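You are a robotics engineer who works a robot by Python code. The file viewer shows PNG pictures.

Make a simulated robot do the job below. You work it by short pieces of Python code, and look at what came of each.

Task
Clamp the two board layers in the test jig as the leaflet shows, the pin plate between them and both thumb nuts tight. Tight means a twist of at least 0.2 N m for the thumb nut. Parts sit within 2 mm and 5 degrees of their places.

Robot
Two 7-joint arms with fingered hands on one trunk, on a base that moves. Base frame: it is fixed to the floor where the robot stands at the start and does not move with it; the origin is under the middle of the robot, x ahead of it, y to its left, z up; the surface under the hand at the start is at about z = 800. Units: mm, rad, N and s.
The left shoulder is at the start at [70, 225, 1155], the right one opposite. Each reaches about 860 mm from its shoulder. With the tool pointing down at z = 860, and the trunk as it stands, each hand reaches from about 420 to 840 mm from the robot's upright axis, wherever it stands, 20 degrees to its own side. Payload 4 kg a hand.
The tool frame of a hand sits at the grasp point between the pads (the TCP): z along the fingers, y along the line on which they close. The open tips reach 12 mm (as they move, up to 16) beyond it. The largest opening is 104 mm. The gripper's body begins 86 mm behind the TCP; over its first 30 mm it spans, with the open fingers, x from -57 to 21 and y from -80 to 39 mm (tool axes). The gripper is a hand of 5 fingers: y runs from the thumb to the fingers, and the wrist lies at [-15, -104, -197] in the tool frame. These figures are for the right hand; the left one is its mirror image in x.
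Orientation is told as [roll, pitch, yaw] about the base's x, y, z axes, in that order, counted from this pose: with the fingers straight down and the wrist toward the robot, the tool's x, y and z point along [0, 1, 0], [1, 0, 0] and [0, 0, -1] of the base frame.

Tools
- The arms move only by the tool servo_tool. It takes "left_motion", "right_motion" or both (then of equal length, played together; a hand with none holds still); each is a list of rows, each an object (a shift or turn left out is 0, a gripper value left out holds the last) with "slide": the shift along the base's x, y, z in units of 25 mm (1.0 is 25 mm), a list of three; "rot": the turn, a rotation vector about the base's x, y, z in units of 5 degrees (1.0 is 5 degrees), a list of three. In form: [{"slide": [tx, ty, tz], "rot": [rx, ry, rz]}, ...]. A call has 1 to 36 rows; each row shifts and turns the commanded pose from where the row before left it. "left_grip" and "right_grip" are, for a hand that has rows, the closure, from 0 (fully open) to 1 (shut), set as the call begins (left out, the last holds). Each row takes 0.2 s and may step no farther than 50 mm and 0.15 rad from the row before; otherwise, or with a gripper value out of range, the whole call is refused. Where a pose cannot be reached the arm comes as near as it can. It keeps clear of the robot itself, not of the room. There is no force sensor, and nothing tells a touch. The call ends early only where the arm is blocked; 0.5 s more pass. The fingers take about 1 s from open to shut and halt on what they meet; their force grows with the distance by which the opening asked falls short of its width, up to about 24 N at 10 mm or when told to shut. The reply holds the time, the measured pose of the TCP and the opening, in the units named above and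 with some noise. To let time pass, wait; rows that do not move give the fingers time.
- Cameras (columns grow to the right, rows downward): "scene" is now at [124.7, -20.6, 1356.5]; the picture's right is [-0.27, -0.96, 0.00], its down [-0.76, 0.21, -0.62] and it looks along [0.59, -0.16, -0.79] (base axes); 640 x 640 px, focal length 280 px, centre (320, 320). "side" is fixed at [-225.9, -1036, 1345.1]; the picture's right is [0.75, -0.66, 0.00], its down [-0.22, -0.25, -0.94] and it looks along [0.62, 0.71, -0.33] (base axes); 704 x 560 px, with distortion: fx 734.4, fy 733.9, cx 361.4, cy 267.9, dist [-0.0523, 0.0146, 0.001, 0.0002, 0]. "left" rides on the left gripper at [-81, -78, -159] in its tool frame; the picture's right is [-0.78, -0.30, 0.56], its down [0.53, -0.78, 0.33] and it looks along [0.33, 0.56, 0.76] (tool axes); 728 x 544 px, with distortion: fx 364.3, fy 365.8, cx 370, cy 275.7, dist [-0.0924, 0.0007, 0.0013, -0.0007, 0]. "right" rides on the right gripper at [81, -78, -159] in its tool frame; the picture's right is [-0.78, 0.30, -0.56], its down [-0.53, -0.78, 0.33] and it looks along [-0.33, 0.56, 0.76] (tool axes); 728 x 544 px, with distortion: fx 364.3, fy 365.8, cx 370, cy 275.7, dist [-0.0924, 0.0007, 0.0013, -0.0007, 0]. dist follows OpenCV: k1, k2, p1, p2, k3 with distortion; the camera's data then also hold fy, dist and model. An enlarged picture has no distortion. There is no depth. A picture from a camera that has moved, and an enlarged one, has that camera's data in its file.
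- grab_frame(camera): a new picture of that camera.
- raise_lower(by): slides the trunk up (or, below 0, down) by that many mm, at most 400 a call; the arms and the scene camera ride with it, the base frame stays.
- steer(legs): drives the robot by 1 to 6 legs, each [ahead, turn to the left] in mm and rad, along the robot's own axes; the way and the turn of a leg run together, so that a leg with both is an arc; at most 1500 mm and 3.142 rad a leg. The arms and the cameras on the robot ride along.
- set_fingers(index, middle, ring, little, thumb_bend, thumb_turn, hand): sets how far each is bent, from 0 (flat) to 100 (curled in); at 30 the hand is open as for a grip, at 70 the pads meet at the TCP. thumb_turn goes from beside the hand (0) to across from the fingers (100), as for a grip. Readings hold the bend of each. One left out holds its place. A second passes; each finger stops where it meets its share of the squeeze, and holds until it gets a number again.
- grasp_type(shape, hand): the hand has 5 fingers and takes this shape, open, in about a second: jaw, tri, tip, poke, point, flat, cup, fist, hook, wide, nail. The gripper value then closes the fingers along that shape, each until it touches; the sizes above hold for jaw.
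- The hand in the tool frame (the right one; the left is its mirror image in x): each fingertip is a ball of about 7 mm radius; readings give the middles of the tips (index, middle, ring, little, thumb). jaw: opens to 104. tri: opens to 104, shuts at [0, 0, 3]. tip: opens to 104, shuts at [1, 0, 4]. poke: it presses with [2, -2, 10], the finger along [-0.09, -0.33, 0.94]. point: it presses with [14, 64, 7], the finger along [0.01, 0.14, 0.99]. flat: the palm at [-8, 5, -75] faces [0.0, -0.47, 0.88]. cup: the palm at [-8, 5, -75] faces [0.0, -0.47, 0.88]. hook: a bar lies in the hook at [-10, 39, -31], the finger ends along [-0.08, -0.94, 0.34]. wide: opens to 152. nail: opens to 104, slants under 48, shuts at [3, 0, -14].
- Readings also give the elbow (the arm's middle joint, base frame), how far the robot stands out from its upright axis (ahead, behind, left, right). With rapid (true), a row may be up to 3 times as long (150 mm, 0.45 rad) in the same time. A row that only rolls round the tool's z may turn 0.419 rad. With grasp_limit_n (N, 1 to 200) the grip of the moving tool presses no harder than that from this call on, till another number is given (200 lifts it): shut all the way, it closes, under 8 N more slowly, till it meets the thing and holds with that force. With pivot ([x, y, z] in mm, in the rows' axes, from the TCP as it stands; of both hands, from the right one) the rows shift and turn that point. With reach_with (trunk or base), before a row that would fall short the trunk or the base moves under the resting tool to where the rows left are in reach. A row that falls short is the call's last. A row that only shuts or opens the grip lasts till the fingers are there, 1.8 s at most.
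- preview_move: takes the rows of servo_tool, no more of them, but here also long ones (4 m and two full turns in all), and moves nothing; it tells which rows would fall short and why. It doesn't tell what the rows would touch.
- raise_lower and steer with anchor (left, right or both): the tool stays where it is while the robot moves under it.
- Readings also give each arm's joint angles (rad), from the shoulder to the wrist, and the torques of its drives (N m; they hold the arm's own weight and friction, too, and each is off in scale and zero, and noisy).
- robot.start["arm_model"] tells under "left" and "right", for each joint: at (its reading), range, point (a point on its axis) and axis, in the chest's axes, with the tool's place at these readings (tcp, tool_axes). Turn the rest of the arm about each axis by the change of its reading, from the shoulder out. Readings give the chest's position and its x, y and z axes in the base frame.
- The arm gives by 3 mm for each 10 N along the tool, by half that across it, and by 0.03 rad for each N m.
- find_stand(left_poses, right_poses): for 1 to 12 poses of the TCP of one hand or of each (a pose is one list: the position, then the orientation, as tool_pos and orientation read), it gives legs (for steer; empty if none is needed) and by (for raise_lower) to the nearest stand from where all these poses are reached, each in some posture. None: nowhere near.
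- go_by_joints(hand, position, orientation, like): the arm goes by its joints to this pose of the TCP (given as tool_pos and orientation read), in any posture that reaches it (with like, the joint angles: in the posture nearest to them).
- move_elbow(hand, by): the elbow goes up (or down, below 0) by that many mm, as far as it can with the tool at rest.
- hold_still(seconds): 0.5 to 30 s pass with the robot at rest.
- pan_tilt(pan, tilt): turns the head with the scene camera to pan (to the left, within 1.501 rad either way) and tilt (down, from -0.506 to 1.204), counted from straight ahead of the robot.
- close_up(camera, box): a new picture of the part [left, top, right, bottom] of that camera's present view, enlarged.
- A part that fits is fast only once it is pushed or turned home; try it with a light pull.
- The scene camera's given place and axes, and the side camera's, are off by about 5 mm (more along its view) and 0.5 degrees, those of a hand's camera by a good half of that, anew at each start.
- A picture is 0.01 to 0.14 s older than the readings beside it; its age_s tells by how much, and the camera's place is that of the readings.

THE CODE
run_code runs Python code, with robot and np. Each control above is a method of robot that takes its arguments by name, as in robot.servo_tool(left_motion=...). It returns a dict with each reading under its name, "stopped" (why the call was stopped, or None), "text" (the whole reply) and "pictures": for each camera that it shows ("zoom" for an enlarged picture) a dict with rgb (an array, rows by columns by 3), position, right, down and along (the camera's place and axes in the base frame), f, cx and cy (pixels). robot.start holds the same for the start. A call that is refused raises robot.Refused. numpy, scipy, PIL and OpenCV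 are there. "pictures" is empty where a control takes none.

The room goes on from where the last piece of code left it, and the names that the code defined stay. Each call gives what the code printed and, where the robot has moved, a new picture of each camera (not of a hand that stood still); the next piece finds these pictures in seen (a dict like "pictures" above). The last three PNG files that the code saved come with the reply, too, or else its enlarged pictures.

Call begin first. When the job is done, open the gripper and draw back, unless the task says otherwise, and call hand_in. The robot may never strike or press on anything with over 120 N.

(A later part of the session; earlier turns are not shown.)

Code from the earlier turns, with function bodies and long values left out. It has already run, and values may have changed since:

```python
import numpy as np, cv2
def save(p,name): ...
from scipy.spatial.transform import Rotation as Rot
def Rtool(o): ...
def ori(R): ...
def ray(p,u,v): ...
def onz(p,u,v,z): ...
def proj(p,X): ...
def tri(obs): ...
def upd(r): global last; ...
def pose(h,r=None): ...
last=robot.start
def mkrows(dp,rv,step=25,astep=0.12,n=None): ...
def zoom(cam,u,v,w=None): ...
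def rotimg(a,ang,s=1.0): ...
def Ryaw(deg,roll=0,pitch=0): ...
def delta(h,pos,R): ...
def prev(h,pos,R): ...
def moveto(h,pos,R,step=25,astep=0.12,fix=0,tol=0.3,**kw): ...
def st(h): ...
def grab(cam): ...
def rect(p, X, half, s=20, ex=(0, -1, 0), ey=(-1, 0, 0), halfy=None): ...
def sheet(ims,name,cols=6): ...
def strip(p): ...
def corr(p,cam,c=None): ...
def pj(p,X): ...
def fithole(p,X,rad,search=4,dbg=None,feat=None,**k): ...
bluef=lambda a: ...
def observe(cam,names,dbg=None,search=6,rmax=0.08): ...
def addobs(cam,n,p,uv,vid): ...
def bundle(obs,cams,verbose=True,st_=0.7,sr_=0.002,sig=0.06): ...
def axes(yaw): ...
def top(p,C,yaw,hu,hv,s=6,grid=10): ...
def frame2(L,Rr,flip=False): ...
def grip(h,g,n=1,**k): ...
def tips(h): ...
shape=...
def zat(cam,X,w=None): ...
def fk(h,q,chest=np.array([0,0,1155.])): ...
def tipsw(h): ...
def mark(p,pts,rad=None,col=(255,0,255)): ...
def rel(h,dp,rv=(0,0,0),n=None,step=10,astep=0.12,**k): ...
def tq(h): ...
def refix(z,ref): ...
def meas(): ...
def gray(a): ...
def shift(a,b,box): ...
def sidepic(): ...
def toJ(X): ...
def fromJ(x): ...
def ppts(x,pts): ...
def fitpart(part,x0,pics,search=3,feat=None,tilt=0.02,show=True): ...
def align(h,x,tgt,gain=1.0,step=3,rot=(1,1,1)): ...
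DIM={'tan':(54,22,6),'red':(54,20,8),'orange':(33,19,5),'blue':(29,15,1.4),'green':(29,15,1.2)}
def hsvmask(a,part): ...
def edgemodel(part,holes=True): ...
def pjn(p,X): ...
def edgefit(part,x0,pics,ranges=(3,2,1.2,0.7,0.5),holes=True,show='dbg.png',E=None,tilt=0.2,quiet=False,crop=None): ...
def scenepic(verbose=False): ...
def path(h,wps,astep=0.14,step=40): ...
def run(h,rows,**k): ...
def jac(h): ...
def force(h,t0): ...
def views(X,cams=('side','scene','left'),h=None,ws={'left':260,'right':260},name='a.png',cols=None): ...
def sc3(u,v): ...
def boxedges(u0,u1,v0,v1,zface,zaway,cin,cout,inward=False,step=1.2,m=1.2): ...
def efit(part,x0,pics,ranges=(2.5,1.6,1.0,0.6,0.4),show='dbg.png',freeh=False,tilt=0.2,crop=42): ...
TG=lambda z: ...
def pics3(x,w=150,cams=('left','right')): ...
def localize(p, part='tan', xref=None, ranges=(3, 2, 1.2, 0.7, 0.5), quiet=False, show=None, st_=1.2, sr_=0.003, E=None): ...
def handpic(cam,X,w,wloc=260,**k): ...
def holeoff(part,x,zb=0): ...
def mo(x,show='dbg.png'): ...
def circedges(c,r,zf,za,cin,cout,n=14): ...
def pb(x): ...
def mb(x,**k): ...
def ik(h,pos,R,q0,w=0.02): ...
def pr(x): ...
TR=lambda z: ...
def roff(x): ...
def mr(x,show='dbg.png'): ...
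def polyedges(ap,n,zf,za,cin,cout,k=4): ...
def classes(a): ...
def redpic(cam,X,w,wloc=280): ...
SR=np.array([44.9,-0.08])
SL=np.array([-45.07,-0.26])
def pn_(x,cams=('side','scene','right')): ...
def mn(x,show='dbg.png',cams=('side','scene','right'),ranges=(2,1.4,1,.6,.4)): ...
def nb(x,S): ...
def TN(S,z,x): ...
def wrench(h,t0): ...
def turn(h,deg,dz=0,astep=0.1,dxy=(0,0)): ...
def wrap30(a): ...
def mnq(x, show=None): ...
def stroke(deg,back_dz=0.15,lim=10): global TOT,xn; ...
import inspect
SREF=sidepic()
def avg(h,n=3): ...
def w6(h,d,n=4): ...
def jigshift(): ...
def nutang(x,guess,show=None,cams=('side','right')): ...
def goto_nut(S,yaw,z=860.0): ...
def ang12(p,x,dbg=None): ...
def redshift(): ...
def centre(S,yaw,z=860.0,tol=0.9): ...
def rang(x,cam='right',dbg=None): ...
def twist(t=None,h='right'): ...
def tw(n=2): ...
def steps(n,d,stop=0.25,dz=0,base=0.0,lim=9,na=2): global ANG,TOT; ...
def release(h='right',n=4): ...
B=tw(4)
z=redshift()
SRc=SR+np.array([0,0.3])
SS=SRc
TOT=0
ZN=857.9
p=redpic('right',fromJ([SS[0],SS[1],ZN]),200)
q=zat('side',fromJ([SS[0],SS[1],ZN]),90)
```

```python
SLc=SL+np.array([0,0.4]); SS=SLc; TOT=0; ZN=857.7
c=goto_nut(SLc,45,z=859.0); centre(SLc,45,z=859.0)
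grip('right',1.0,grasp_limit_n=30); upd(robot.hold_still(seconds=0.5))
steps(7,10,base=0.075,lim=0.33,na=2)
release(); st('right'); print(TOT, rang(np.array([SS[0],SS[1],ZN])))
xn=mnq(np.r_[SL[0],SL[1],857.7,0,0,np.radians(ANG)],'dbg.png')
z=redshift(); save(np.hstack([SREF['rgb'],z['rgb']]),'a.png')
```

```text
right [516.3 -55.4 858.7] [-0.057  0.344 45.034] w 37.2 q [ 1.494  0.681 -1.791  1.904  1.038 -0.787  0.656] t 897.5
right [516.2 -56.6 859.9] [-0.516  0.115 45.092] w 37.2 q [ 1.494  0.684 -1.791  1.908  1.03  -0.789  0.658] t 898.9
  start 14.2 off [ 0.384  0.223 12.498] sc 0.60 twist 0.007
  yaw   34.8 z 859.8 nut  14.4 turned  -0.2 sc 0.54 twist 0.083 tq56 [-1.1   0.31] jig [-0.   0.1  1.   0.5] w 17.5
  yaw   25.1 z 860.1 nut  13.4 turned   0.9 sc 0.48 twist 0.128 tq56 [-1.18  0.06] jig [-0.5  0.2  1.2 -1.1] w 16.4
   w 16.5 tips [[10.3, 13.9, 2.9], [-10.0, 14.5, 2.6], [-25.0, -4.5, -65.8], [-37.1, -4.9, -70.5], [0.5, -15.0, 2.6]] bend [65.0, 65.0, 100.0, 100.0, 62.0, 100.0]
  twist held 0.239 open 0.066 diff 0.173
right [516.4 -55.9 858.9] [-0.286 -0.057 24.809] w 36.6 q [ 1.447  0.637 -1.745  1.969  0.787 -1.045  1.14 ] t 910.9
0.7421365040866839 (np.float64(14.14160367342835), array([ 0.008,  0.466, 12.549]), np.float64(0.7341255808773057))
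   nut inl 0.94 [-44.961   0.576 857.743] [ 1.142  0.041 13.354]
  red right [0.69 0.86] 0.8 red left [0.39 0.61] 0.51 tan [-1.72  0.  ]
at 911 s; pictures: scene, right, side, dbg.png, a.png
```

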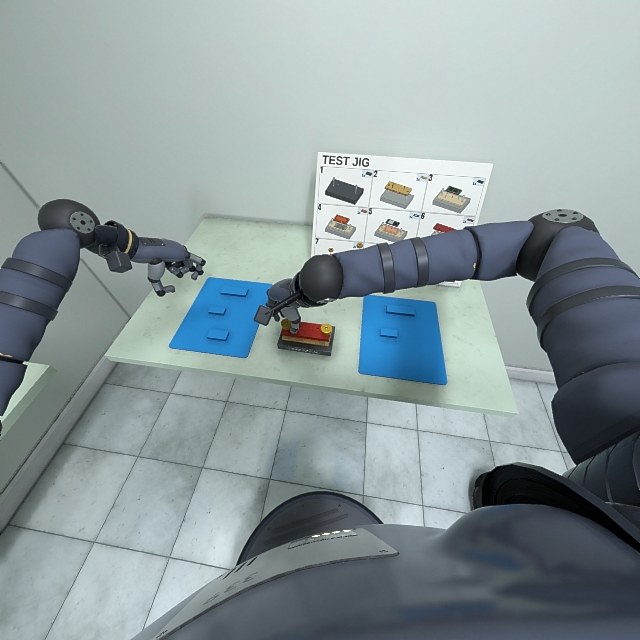

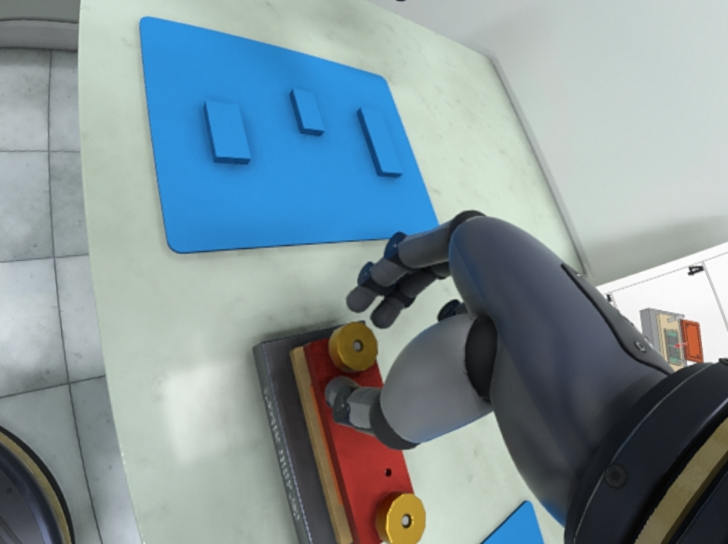

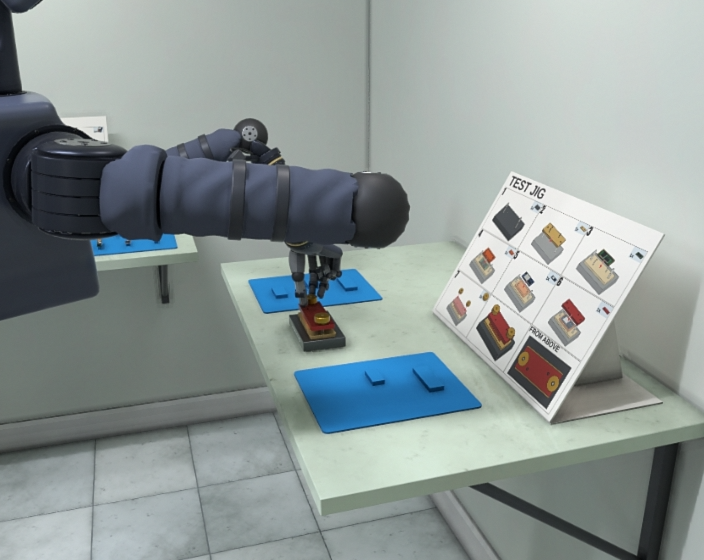

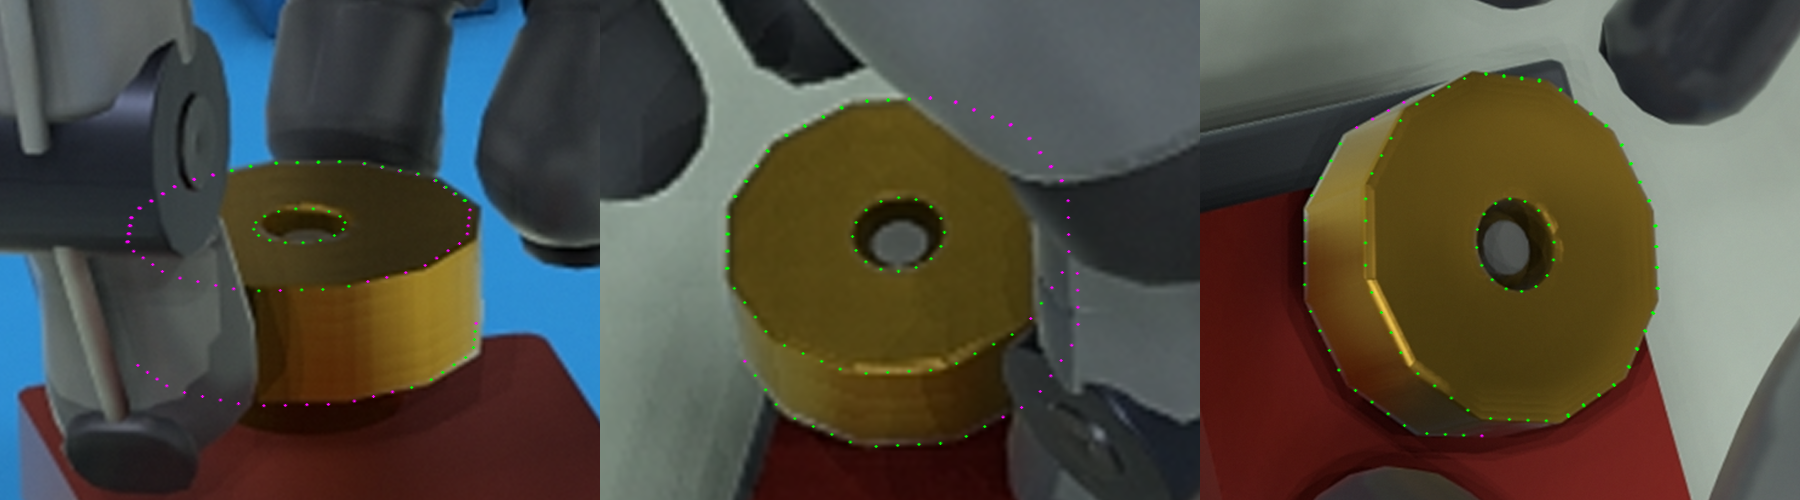

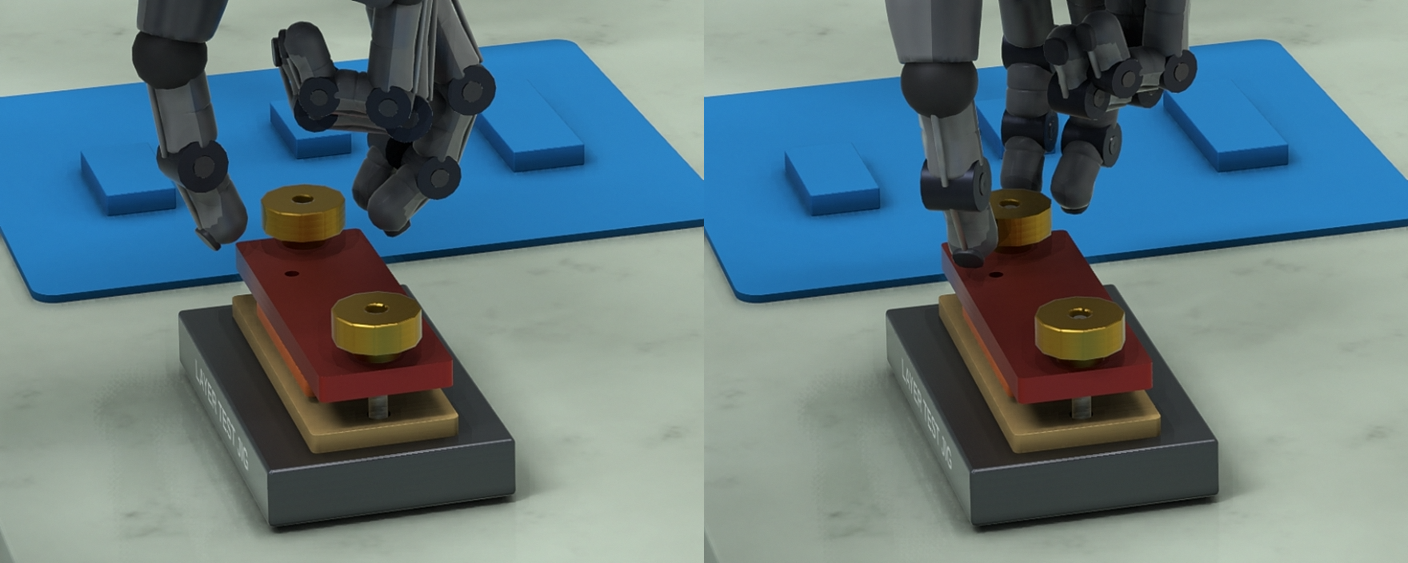

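```python
TOT=0
centre(SLc,40,z=858.8)
grip('right',1.0,grasp_limit_n=200); upd(robot.hold_still(seconds=0.5)); tips('right')
steps(7,10,base=0.075,lim=0.36,na=2,stop=-9)
p=redpic('right',fromJ([SS[0],SS[1],ZN]),200); q=zat('side',fromJ([SS[0],SS[1],ZN]),90)
save(np.hstack([cv2.resize(p['rgb'],(728,544)),cv2.resize(q['rgb'],(684,544))]),'b.png')
release(); st('right'); print(TOT, rang(np.array([SS[0],SS[1],ZN])))
z=redshift(); save(np.hstack([SREF['rgb'],z['rgb']]),'a.png'); print(jigshift())
```

```text
right [515.5 -56.  860.1] [ 0.286  0.115 39.992] w 36.6 q [ 1.478  0.684 -1.772  1.93   0.962 -0.841  0.789] t 912.3
   w 19.1 tips [[9.4, 14.6, 4.4], [-8.7, 17.3, 2.8], [-24.4, -6.1, -63.5], [-36.3, -6.9, -69.1], [1.8, -14.7, 2.2]] bend [64.0, 63.0, 100.0, 100.0, 63.0, 100.0]
  start 13.7 off [ 0.116  0.426 12.537] sc 0.54 twist 0.017
  yaw   30.3 z 859.8 nut  13.7 turned   0.1 sc 0.51 twist 0.044 tq56 [-0.91 -0.12] jig [-0.5  0.3  1.3 -1.2] w 18.4
  yaw   20.5 z 860.2 nut  11.4 turned   2.2 sc 0.47 twist 0.112 tq56 [-0.92 -0.49] jig [-1.5  0.9  6.2  5.5] w 18.1
   w 18.1 tips [[8.9, 14.4, 3.0], [-10.0, 16.9, 2.8], [-24.4, -3.7, -65.9], [-37.1, -5.7, -70.6], [-0.2, -14.9, 2.3]] bend [65.0, 63.0, 100.0, 100.0, 62.0, 100.0]
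  twist held 0.219 open 0.054 diff 0.165
right [515.7 -57.3 859.7] [ 0.286 -0.401 20.225] w 36.4 q [ 1.435  0.63  -1.728  1.988  0.752 -1.108  1.234] t 924.8
2.3398529674301827 (np.float64(-13.485693266098696), array([ 0.321,  1.953, 12.475]), np.float64(0.5674812135832107))
  red right [0. 0.] 0.0 red left [2.24 1.29] 0.52 tan [-2.22 -0.02]
[-1.502  0.959  5.825  5.399]
at 925 s; pictures: scene, right, side, b.png, a.png
```

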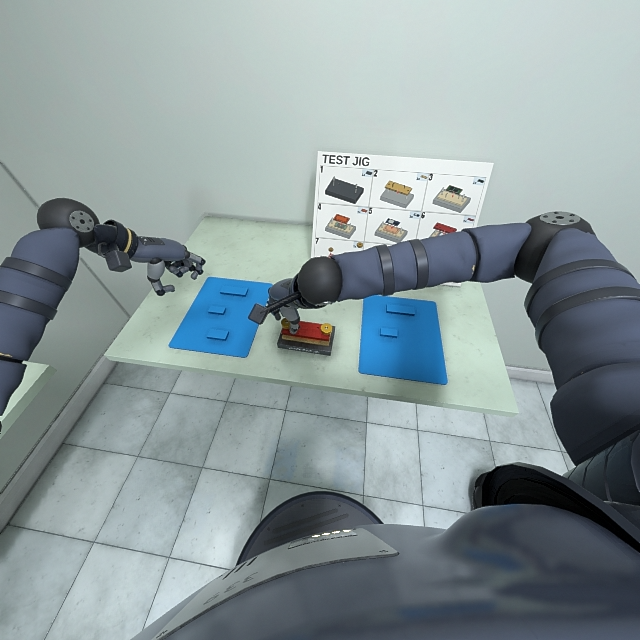

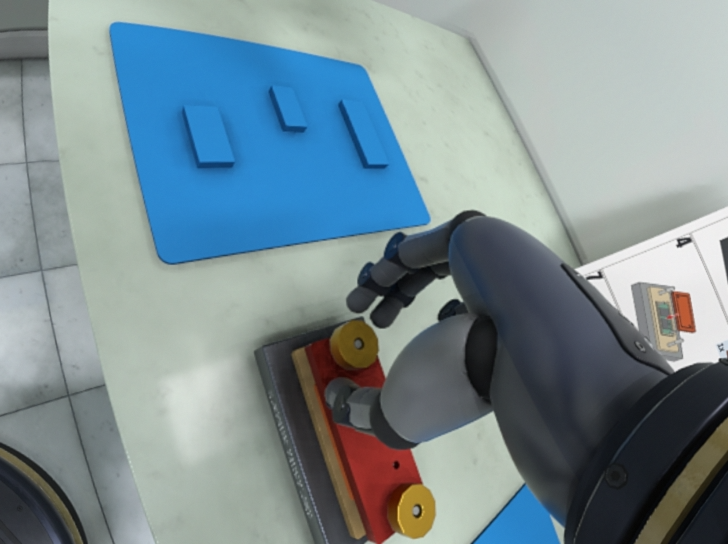

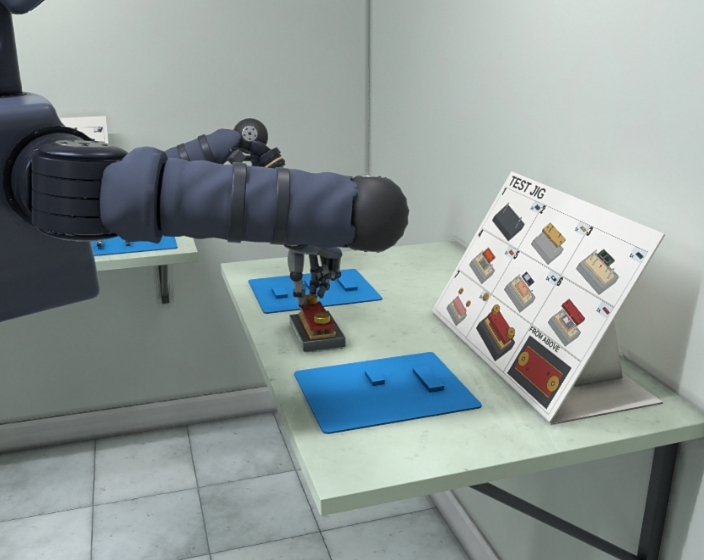

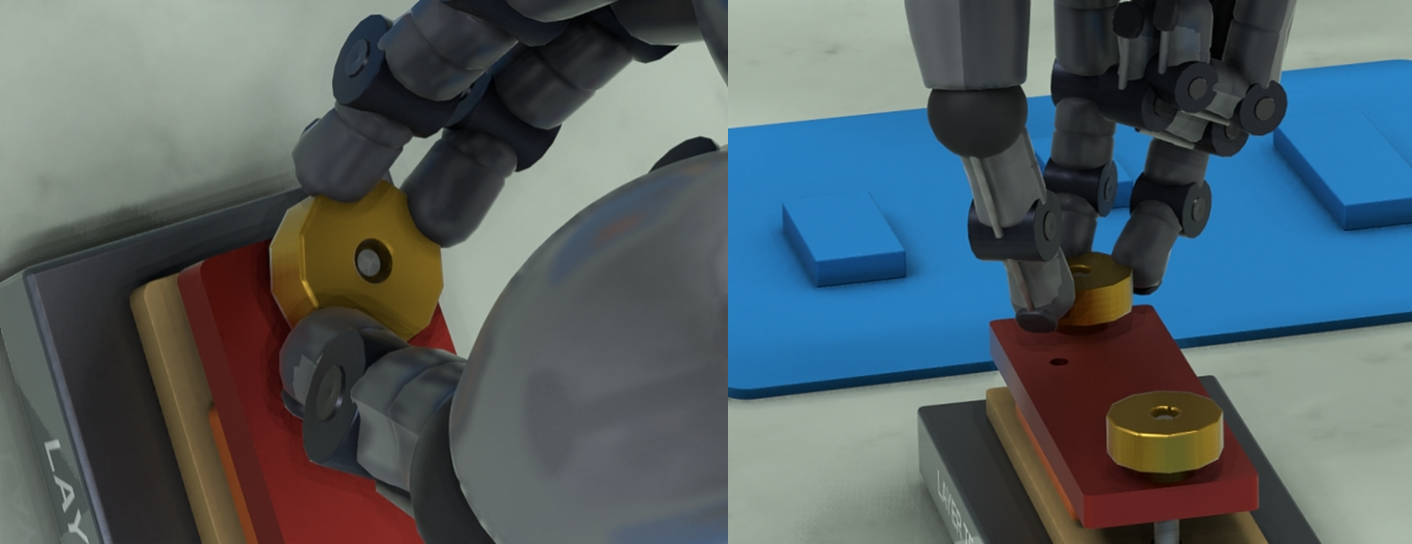

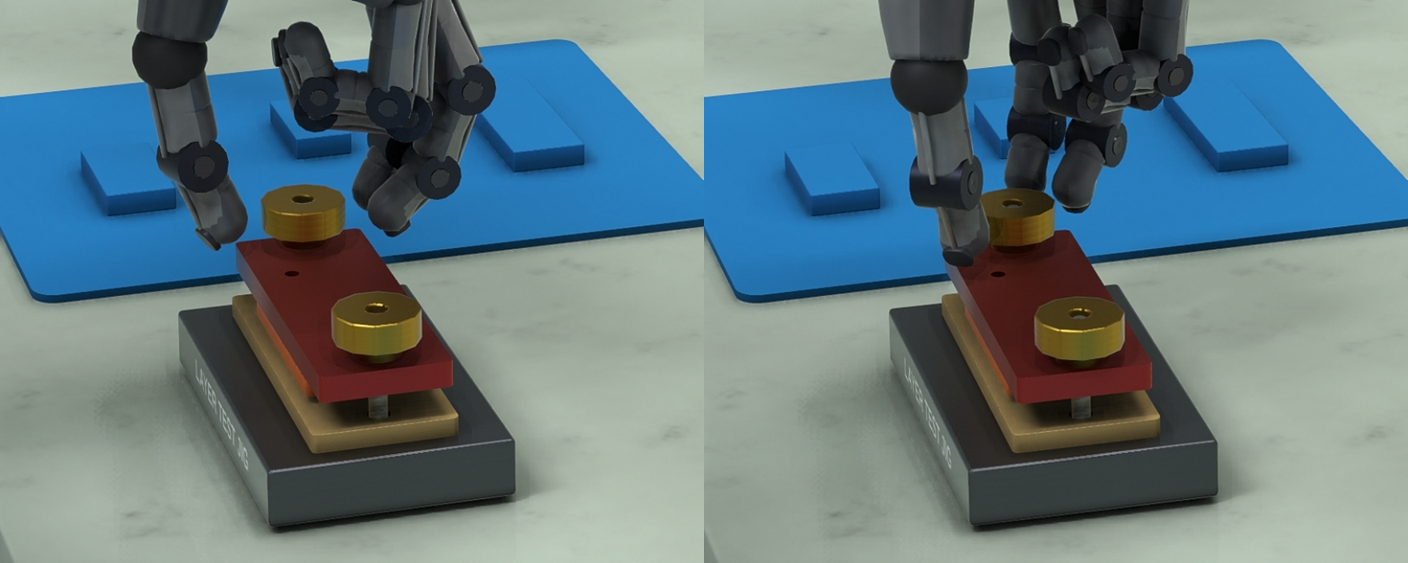

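```python
rel('right',[0,0,45])
moveto('right',fromJ([110,0,920]),Ryaw(66),step=20); st('right'); st('left')
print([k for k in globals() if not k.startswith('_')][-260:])
ps=views(fromJ([0,0,820]),cams=('side','scene'),ws={'side':110,'scene':110})
```

```text
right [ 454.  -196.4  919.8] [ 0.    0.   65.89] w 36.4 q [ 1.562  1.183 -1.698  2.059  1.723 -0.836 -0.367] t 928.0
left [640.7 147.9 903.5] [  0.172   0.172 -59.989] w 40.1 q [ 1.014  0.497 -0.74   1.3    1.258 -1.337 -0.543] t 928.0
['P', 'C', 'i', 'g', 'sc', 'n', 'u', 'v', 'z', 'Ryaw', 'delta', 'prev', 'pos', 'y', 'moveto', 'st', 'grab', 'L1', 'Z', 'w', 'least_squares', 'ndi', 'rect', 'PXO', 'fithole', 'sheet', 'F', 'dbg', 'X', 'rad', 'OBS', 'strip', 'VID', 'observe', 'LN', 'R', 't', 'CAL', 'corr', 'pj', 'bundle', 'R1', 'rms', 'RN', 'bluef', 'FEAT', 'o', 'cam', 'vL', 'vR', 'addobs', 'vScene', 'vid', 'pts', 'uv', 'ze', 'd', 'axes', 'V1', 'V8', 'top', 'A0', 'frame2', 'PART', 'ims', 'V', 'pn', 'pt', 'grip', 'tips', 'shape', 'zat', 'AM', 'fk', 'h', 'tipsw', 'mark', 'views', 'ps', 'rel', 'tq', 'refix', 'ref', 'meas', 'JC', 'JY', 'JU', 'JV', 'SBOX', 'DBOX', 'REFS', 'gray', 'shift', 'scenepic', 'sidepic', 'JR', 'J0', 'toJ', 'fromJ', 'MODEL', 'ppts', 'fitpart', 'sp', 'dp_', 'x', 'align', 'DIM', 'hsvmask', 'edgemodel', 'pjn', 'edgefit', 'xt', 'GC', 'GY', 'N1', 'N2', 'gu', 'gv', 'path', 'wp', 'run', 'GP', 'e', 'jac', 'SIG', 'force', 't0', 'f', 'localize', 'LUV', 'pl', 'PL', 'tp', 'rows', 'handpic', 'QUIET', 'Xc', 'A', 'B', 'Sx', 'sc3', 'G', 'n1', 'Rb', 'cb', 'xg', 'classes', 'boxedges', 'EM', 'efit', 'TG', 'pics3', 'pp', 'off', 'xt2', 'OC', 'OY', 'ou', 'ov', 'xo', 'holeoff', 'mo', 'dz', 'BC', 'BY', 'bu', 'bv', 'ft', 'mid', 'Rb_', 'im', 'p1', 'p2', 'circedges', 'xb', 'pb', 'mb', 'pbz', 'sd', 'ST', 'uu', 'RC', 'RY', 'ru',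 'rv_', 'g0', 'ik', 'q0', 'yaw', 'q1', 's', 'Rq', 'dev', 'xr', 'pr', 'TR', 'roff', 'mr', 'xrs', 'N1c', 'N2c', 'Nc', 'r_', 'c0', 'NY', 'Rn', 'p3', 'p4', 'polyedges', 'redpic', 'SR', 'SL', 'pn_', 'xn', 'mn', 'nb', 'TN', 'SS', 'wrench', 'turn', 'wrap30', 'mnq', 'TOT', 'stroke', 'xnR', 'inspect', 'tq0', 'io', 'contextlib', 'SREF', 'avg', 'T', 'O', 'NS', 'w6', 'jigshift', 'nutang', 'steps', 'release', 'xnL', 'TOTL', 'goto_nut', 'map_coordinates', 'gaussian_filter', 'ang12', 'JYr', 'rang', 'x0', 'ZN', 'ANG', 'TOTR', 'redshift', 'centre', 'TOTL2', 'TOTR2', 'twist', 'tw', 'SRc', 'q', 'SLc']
at 928 s; pictures: scene, right, side, a.png
```

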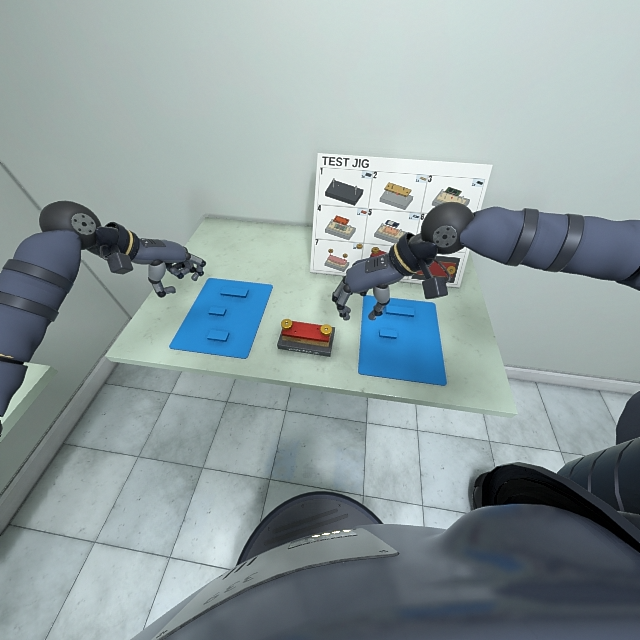

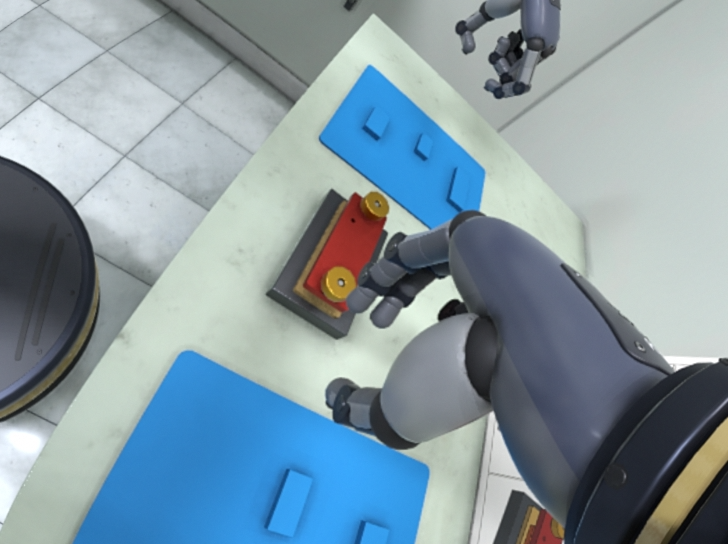

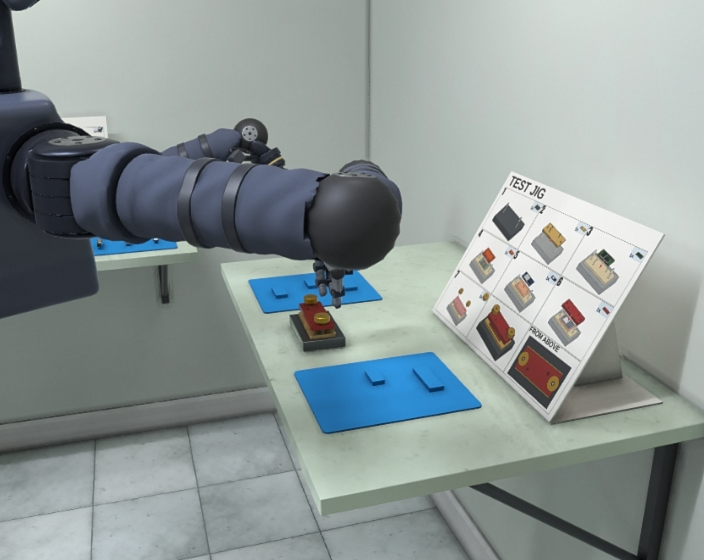

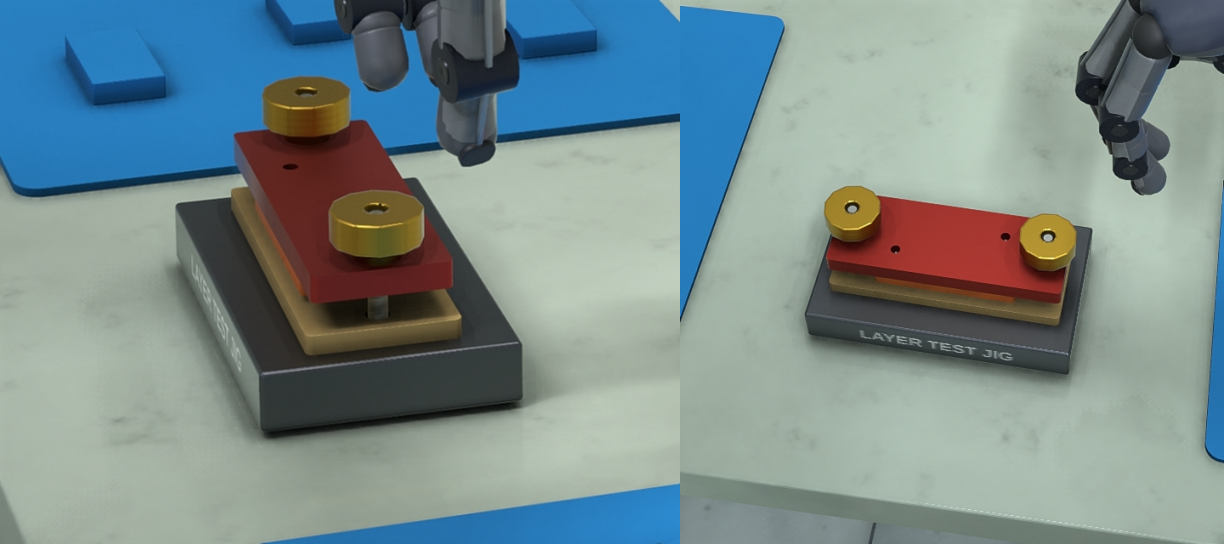

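```python
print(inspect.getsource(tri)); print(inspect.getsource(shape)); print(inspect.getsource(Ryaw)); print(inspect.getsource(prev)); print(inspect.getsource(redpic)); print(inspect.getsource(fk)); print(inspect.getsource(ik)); print(DIM)
S_,C_=ps['side'],ps['scene']; print(S_['rgb'].shape,C_['rgb'].shape)
ks=S_['rgb'].shape[0]/544; kc=C_['rgb'].shape[0]/544
def ray2(p,u,v):
    d=np.array(p['along'])+(u-p['cx'])/p['f']*np.array(p['right'])+(v-p['cy'])/p['f']*np.array(p['down']); return np.array(p['position']),d/np.linalg.norm(d)
def tri2(a,b):
    A=np.zeros((3,3));bb=np.zeros(3)
    for o,d in (a,b):
        M=np.eye(3)-np.outer(d,d);A+=M;bb+=M@o
    return np.linalg.solve(A,bb)
for nm,(s,c_) in dict(FR=((260,375),(1069,354)),BR=((521,343),(1092,228)),FL=((176,204),(806,315)),FRb=((261,432),(1068,374)),nutL=((307,93),(852,208)),nutR=((377,208),(1047,237))).items():
    X=tri2(ray2(S_,s[0]*ks,s[1]*ks),ray2(C_,(c_[0]-680)*kc,c_[1]*kc)); print(nm,toJ(X))
```

```text
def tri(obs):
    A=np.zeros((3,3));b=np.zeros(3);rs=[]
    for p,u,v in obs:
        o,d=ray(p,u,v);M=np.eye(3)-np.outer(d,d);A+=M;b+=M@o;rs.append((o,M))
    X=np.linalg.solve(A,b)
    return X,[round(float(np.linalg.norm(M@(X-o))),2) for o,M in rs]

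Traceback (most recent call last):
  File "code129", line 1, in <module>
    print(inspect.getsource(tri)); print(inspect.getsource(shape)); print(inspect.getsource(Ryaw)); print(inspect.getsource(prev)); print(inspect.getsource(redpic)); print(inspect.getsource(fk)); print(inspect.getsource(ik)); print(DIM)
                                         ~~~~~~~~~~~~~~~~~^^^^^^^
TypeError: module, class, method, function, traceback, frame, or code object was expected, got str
at 928 s; pictures: none, as the robot has not moved
```

```python
print(DIM)
S_,C_=ps['side'],ps['scene']; print(S_['rgb'].shape,C_['rgb'].shape)
ks=S_['rgb'].shape[0]/544; kc=C_['rgb'].shape[0]/544
for nm,(s,c_) in dict(FR=((260,375),(1069,354)),BR=((521,343),(1092,228)),FL=((176,204),(806,315)),FRb=((261,432),(1068,374)),nutL=((307,93),(852,208)),nutR=((377,208),(1047,237))).items():
    X,r=tri([(S_,s[0]*ks,s[1]*ks),(C_,(c_[0]-680)*kc,c_[1]*kc)]); print(nm,toJ(X),r)
```

```text
{'tan': (54, 22, 6), 'red': (54, 20, 8), 'orange': (33, 19, 5), 'blue': (29, 15, 1.4), 'green': (29, 15, 1.2)}
(563, 704, 3) (640, 640, 3)
FR [ 60.097 -37.327 820.156] [0.5, 0.5]
BR [ 62.249  35.326 820.208] [0.04, 0.04]
FL [-62.027 -34.067 820.103] [0.0, 0.0]
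FRb [ 60.254 -37.531 803.201] [0.48, 0.48]
nutL [-45.27    2.309 857.287] [0.04, 0.04]
nutR [ 44.345  -0.459 857.531] [0.29, 0.29]
at 928 s; pictures: none, as the robot has not moved
```

```python
JUv=fromJ([1,0,0])-fromJ([0,0,0]); JVv=fromJ([0,1,0])-fromJ([0,0,0])
def Rhold(tilt,dy=-1.6): return Rot.from_rotvec(JVv*np.radians(tilt)).as_matrix()@Ryaw(-23.83+dy)
RH=Rhold(-15); print(RH[:,2]@JUv)
PH=fromJ([-46,2.2,818.5])
print(prev('left',PH+[0,0,85],RH)[:600])
upd(robot.grasp_type(shape='tri',hand='left')); grip('left',0.12); tips('left')
r=moveto('left',PH+[0,0,85]-JUv*15,RH,step=20); print(r['stopped']); st('left')
print(prev('left',PH,RH)[:600])
ps=views(fromJ([-45,0,850]),cams=('side','scene','left'),h='left',ws={'side':160,'scene':160,'left':360})
```

```text
0.2588190451025218
every row is in reach
left fingertips at the last pose, as now bent (base frame): [[543.0, -64.0, 918.0], [522.0, -34.0, 947.0], [527.0, -17.0, 951.0], [531.0, -5.0, 955.0], [493.0, -40.0, 919.0]]
   w 90.2 tips [[-7.8, 52.1, 4.5], [8.9, 53.0, 2.6], [25.0, -6.9, -55.1], [35.4, -7.3, -62.5], [0.4, -53.5, 2.8]] bend [35.0, 35.0, 95.0, 96.0, 35.0, 97.0]
None
left [523.8 -43.5 904. ] [-15.011  -0.516 -24.981] w 89.8 q [ 0.812  0.265 -0.845  1.822  0.667 -1.426  0.691] t 932.4
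every row is in reach
left fingertips at the last pose, as now bent (base frame): [[561.0, -85.0, 818.0], [569.0, -70.0, 814.0], [528.0, -16.0, 866.0], [532.0, -5.0, 869.0], [469.0, -31.0, 816.0]]
at 932 s; pictures: scene, left, side, a.png
```

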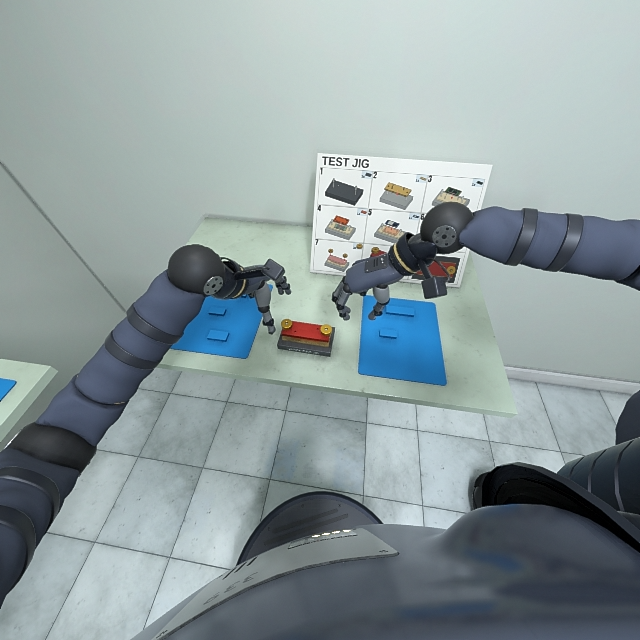

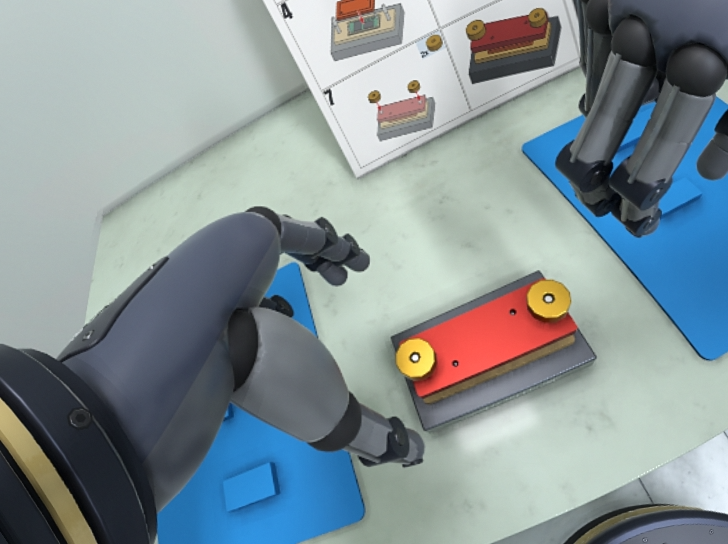

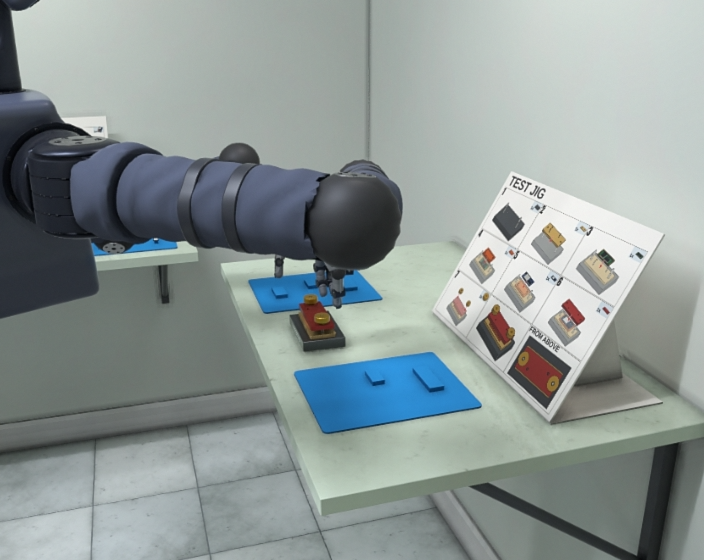

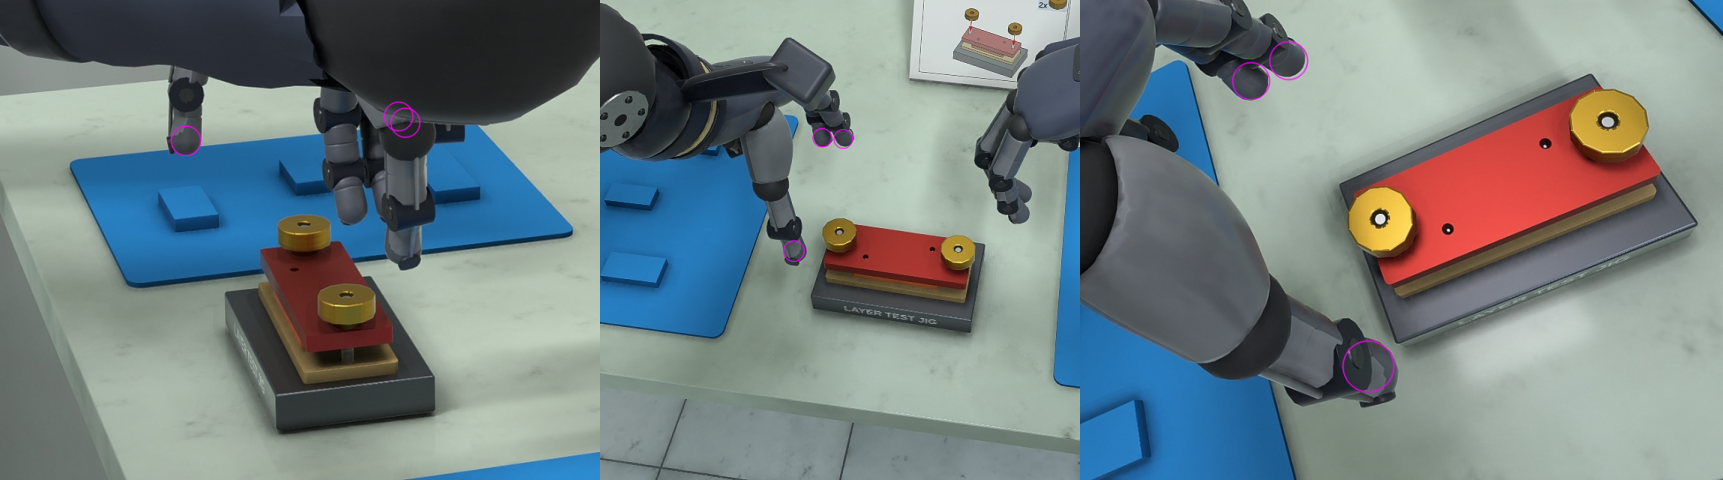

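```python
PH=fromJ([-48,2.2,818.5])
r=moveto('left',PH+[0,0,30]-JUv*4,RH,step=12); st('left')
t0=tq('left')
r=moveto('left',PH+[0,0,3],RH,step=6); st('left'); print(force('left',t0))
print([toJ(t) for t in tipsw('left')])
ps=views(fromJ([-45,0,830]),cams=('side','scene','left'),h='left',ws={'side':130,'scene':120,'left':360})
```

```text
left [520.2 -47.4 849.9] [-14.897  -0.63  -25.726] w 89.8 q [ 0.721  0.272 -0.89   1.773  0.602 -1.302  0.656] t 934.0
left [519.2 -55.7 821.4] [-14.897  -0.516 -25.21 ] w 89.8 q [ 0.696  0.262 -0.929  1.733  0.56  -1.243  0.674] t 935.5
[-0.916  0.942  0.971]
[array([-36.825,  55.339, 819.525]), array([-53.425,  56.661, 817.077]), array([-85.263,  -2.952, 868.157]), array([-97.223,  -3.104, 872.631]), array([-47.727, -50.021, 818.11 ])]
at 935 s; pictures: scene, left, side, a.png
```

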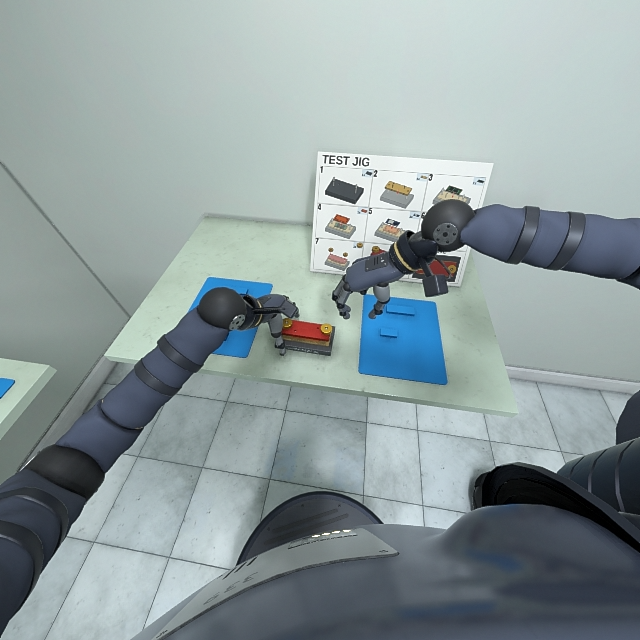

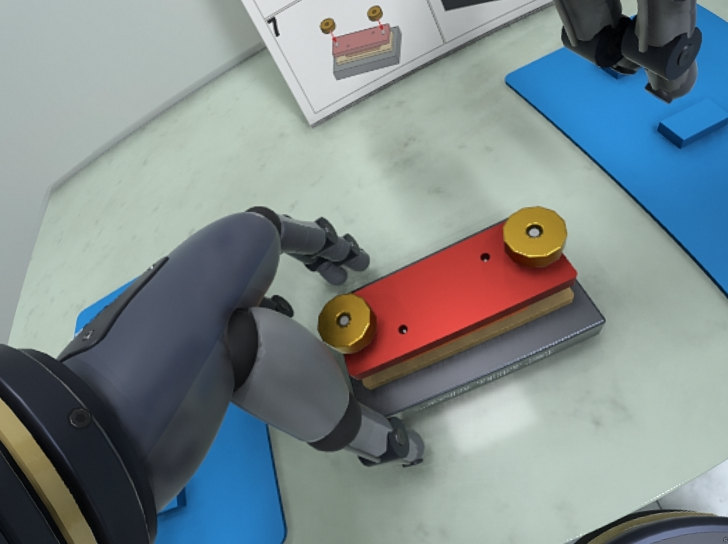

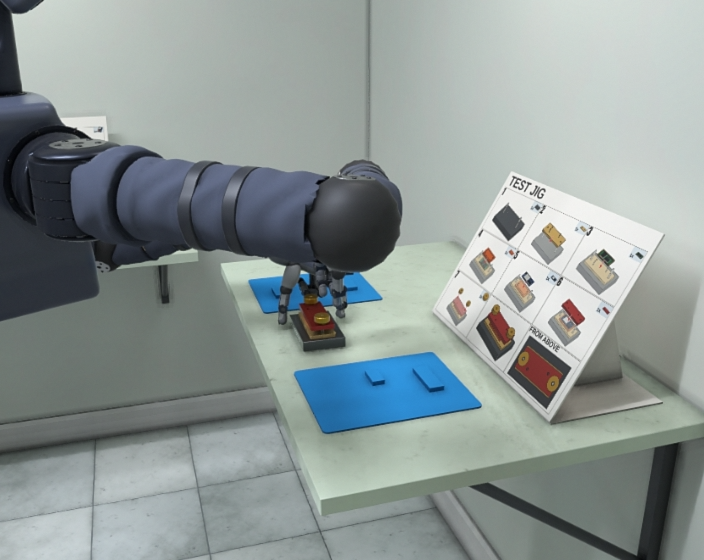

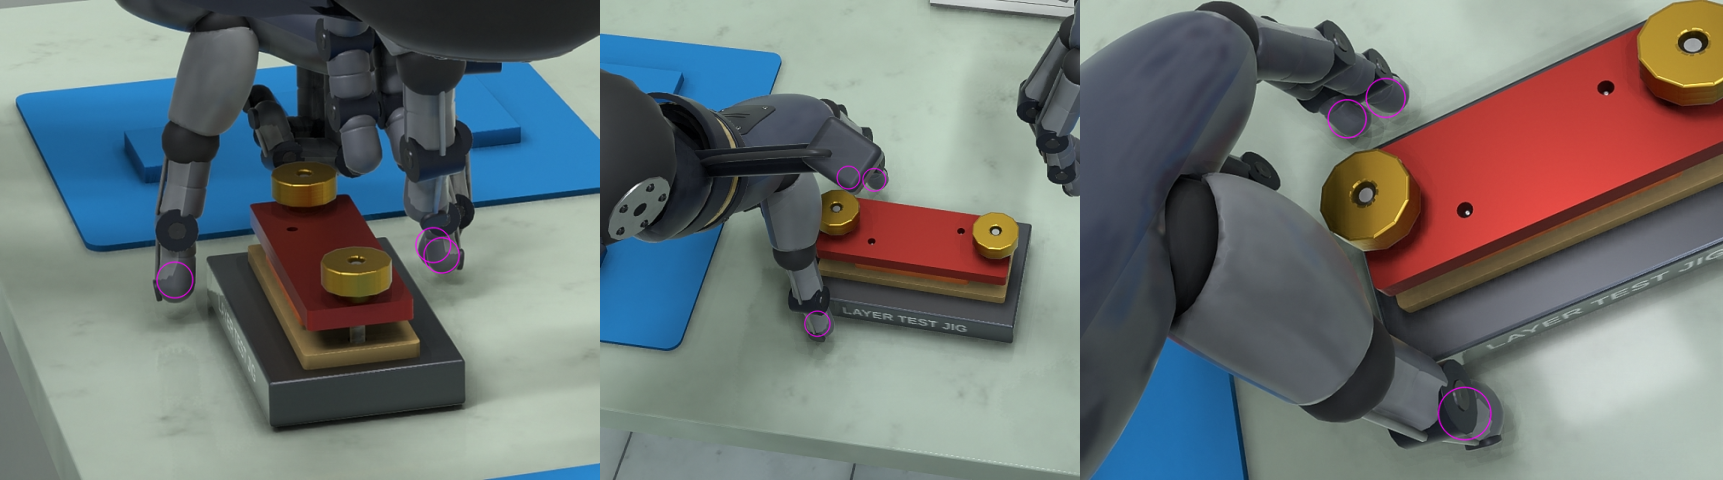

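```python
r=rel('left',-1.0*JVv+[0,0,-4.5],step=3); st('left'); print(force('left',t0))
print([toJ(t) for t in tipsw('left')])
grip('left',0.45,grasp_limit_n=6); upd(robot.hold_still(seconds=0.5))
grip('left',1.0,grasp_limit_n=25); upd(robot.hold_still(seconds=0.5))
st('left'); print(force('left',t0)); print([toJ(t) for t in tipsw('left')]); print(jigshift())
ps=views(fromJ([-45,0,830]),cams=('side','scene','left'),h='left',ws={'side':130,'scene':120,'left':360})
```

```text
left [518.8 -55.5 816. ] [-14.897  -0.516 -25.21 ] w 89.8 q [ 0.686  0.267 -0.93   1.731  0.555 -1.232  0.67 ] t 936.2
[-0.903  1.528  1.224]
[array([-36.846,  54.892, 814.125]), array([-53.446,  56.214, 811.677]), array([-85.284,  -3.399, 862.757]), array([-97.244,  -3.551, 867.231]), array([-47.749, -50.468, 812.71 ])]
left [519.3 -55.3 816.2] [-14.897  -0.458 -25.21 ] w 65.8 q [ 0.688  0.265 -0.93   1.73   0.557 -1.234  0.67 ] t 939.1
[-0.179  1.652  0.739]
[array([-36.21 ,  44.931, 815.253]), array([-52.282,  44.458, 810.251]), array([-88.879,  -1.177, 872.875]), array([-101.32 ,   -0.397,  875.36 ]), array([-47.694, -38.803, 813.202])]
[-1.51   0.931  0.     0.   ]
at 939 s; pictures: scene, left, side, a.png
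```

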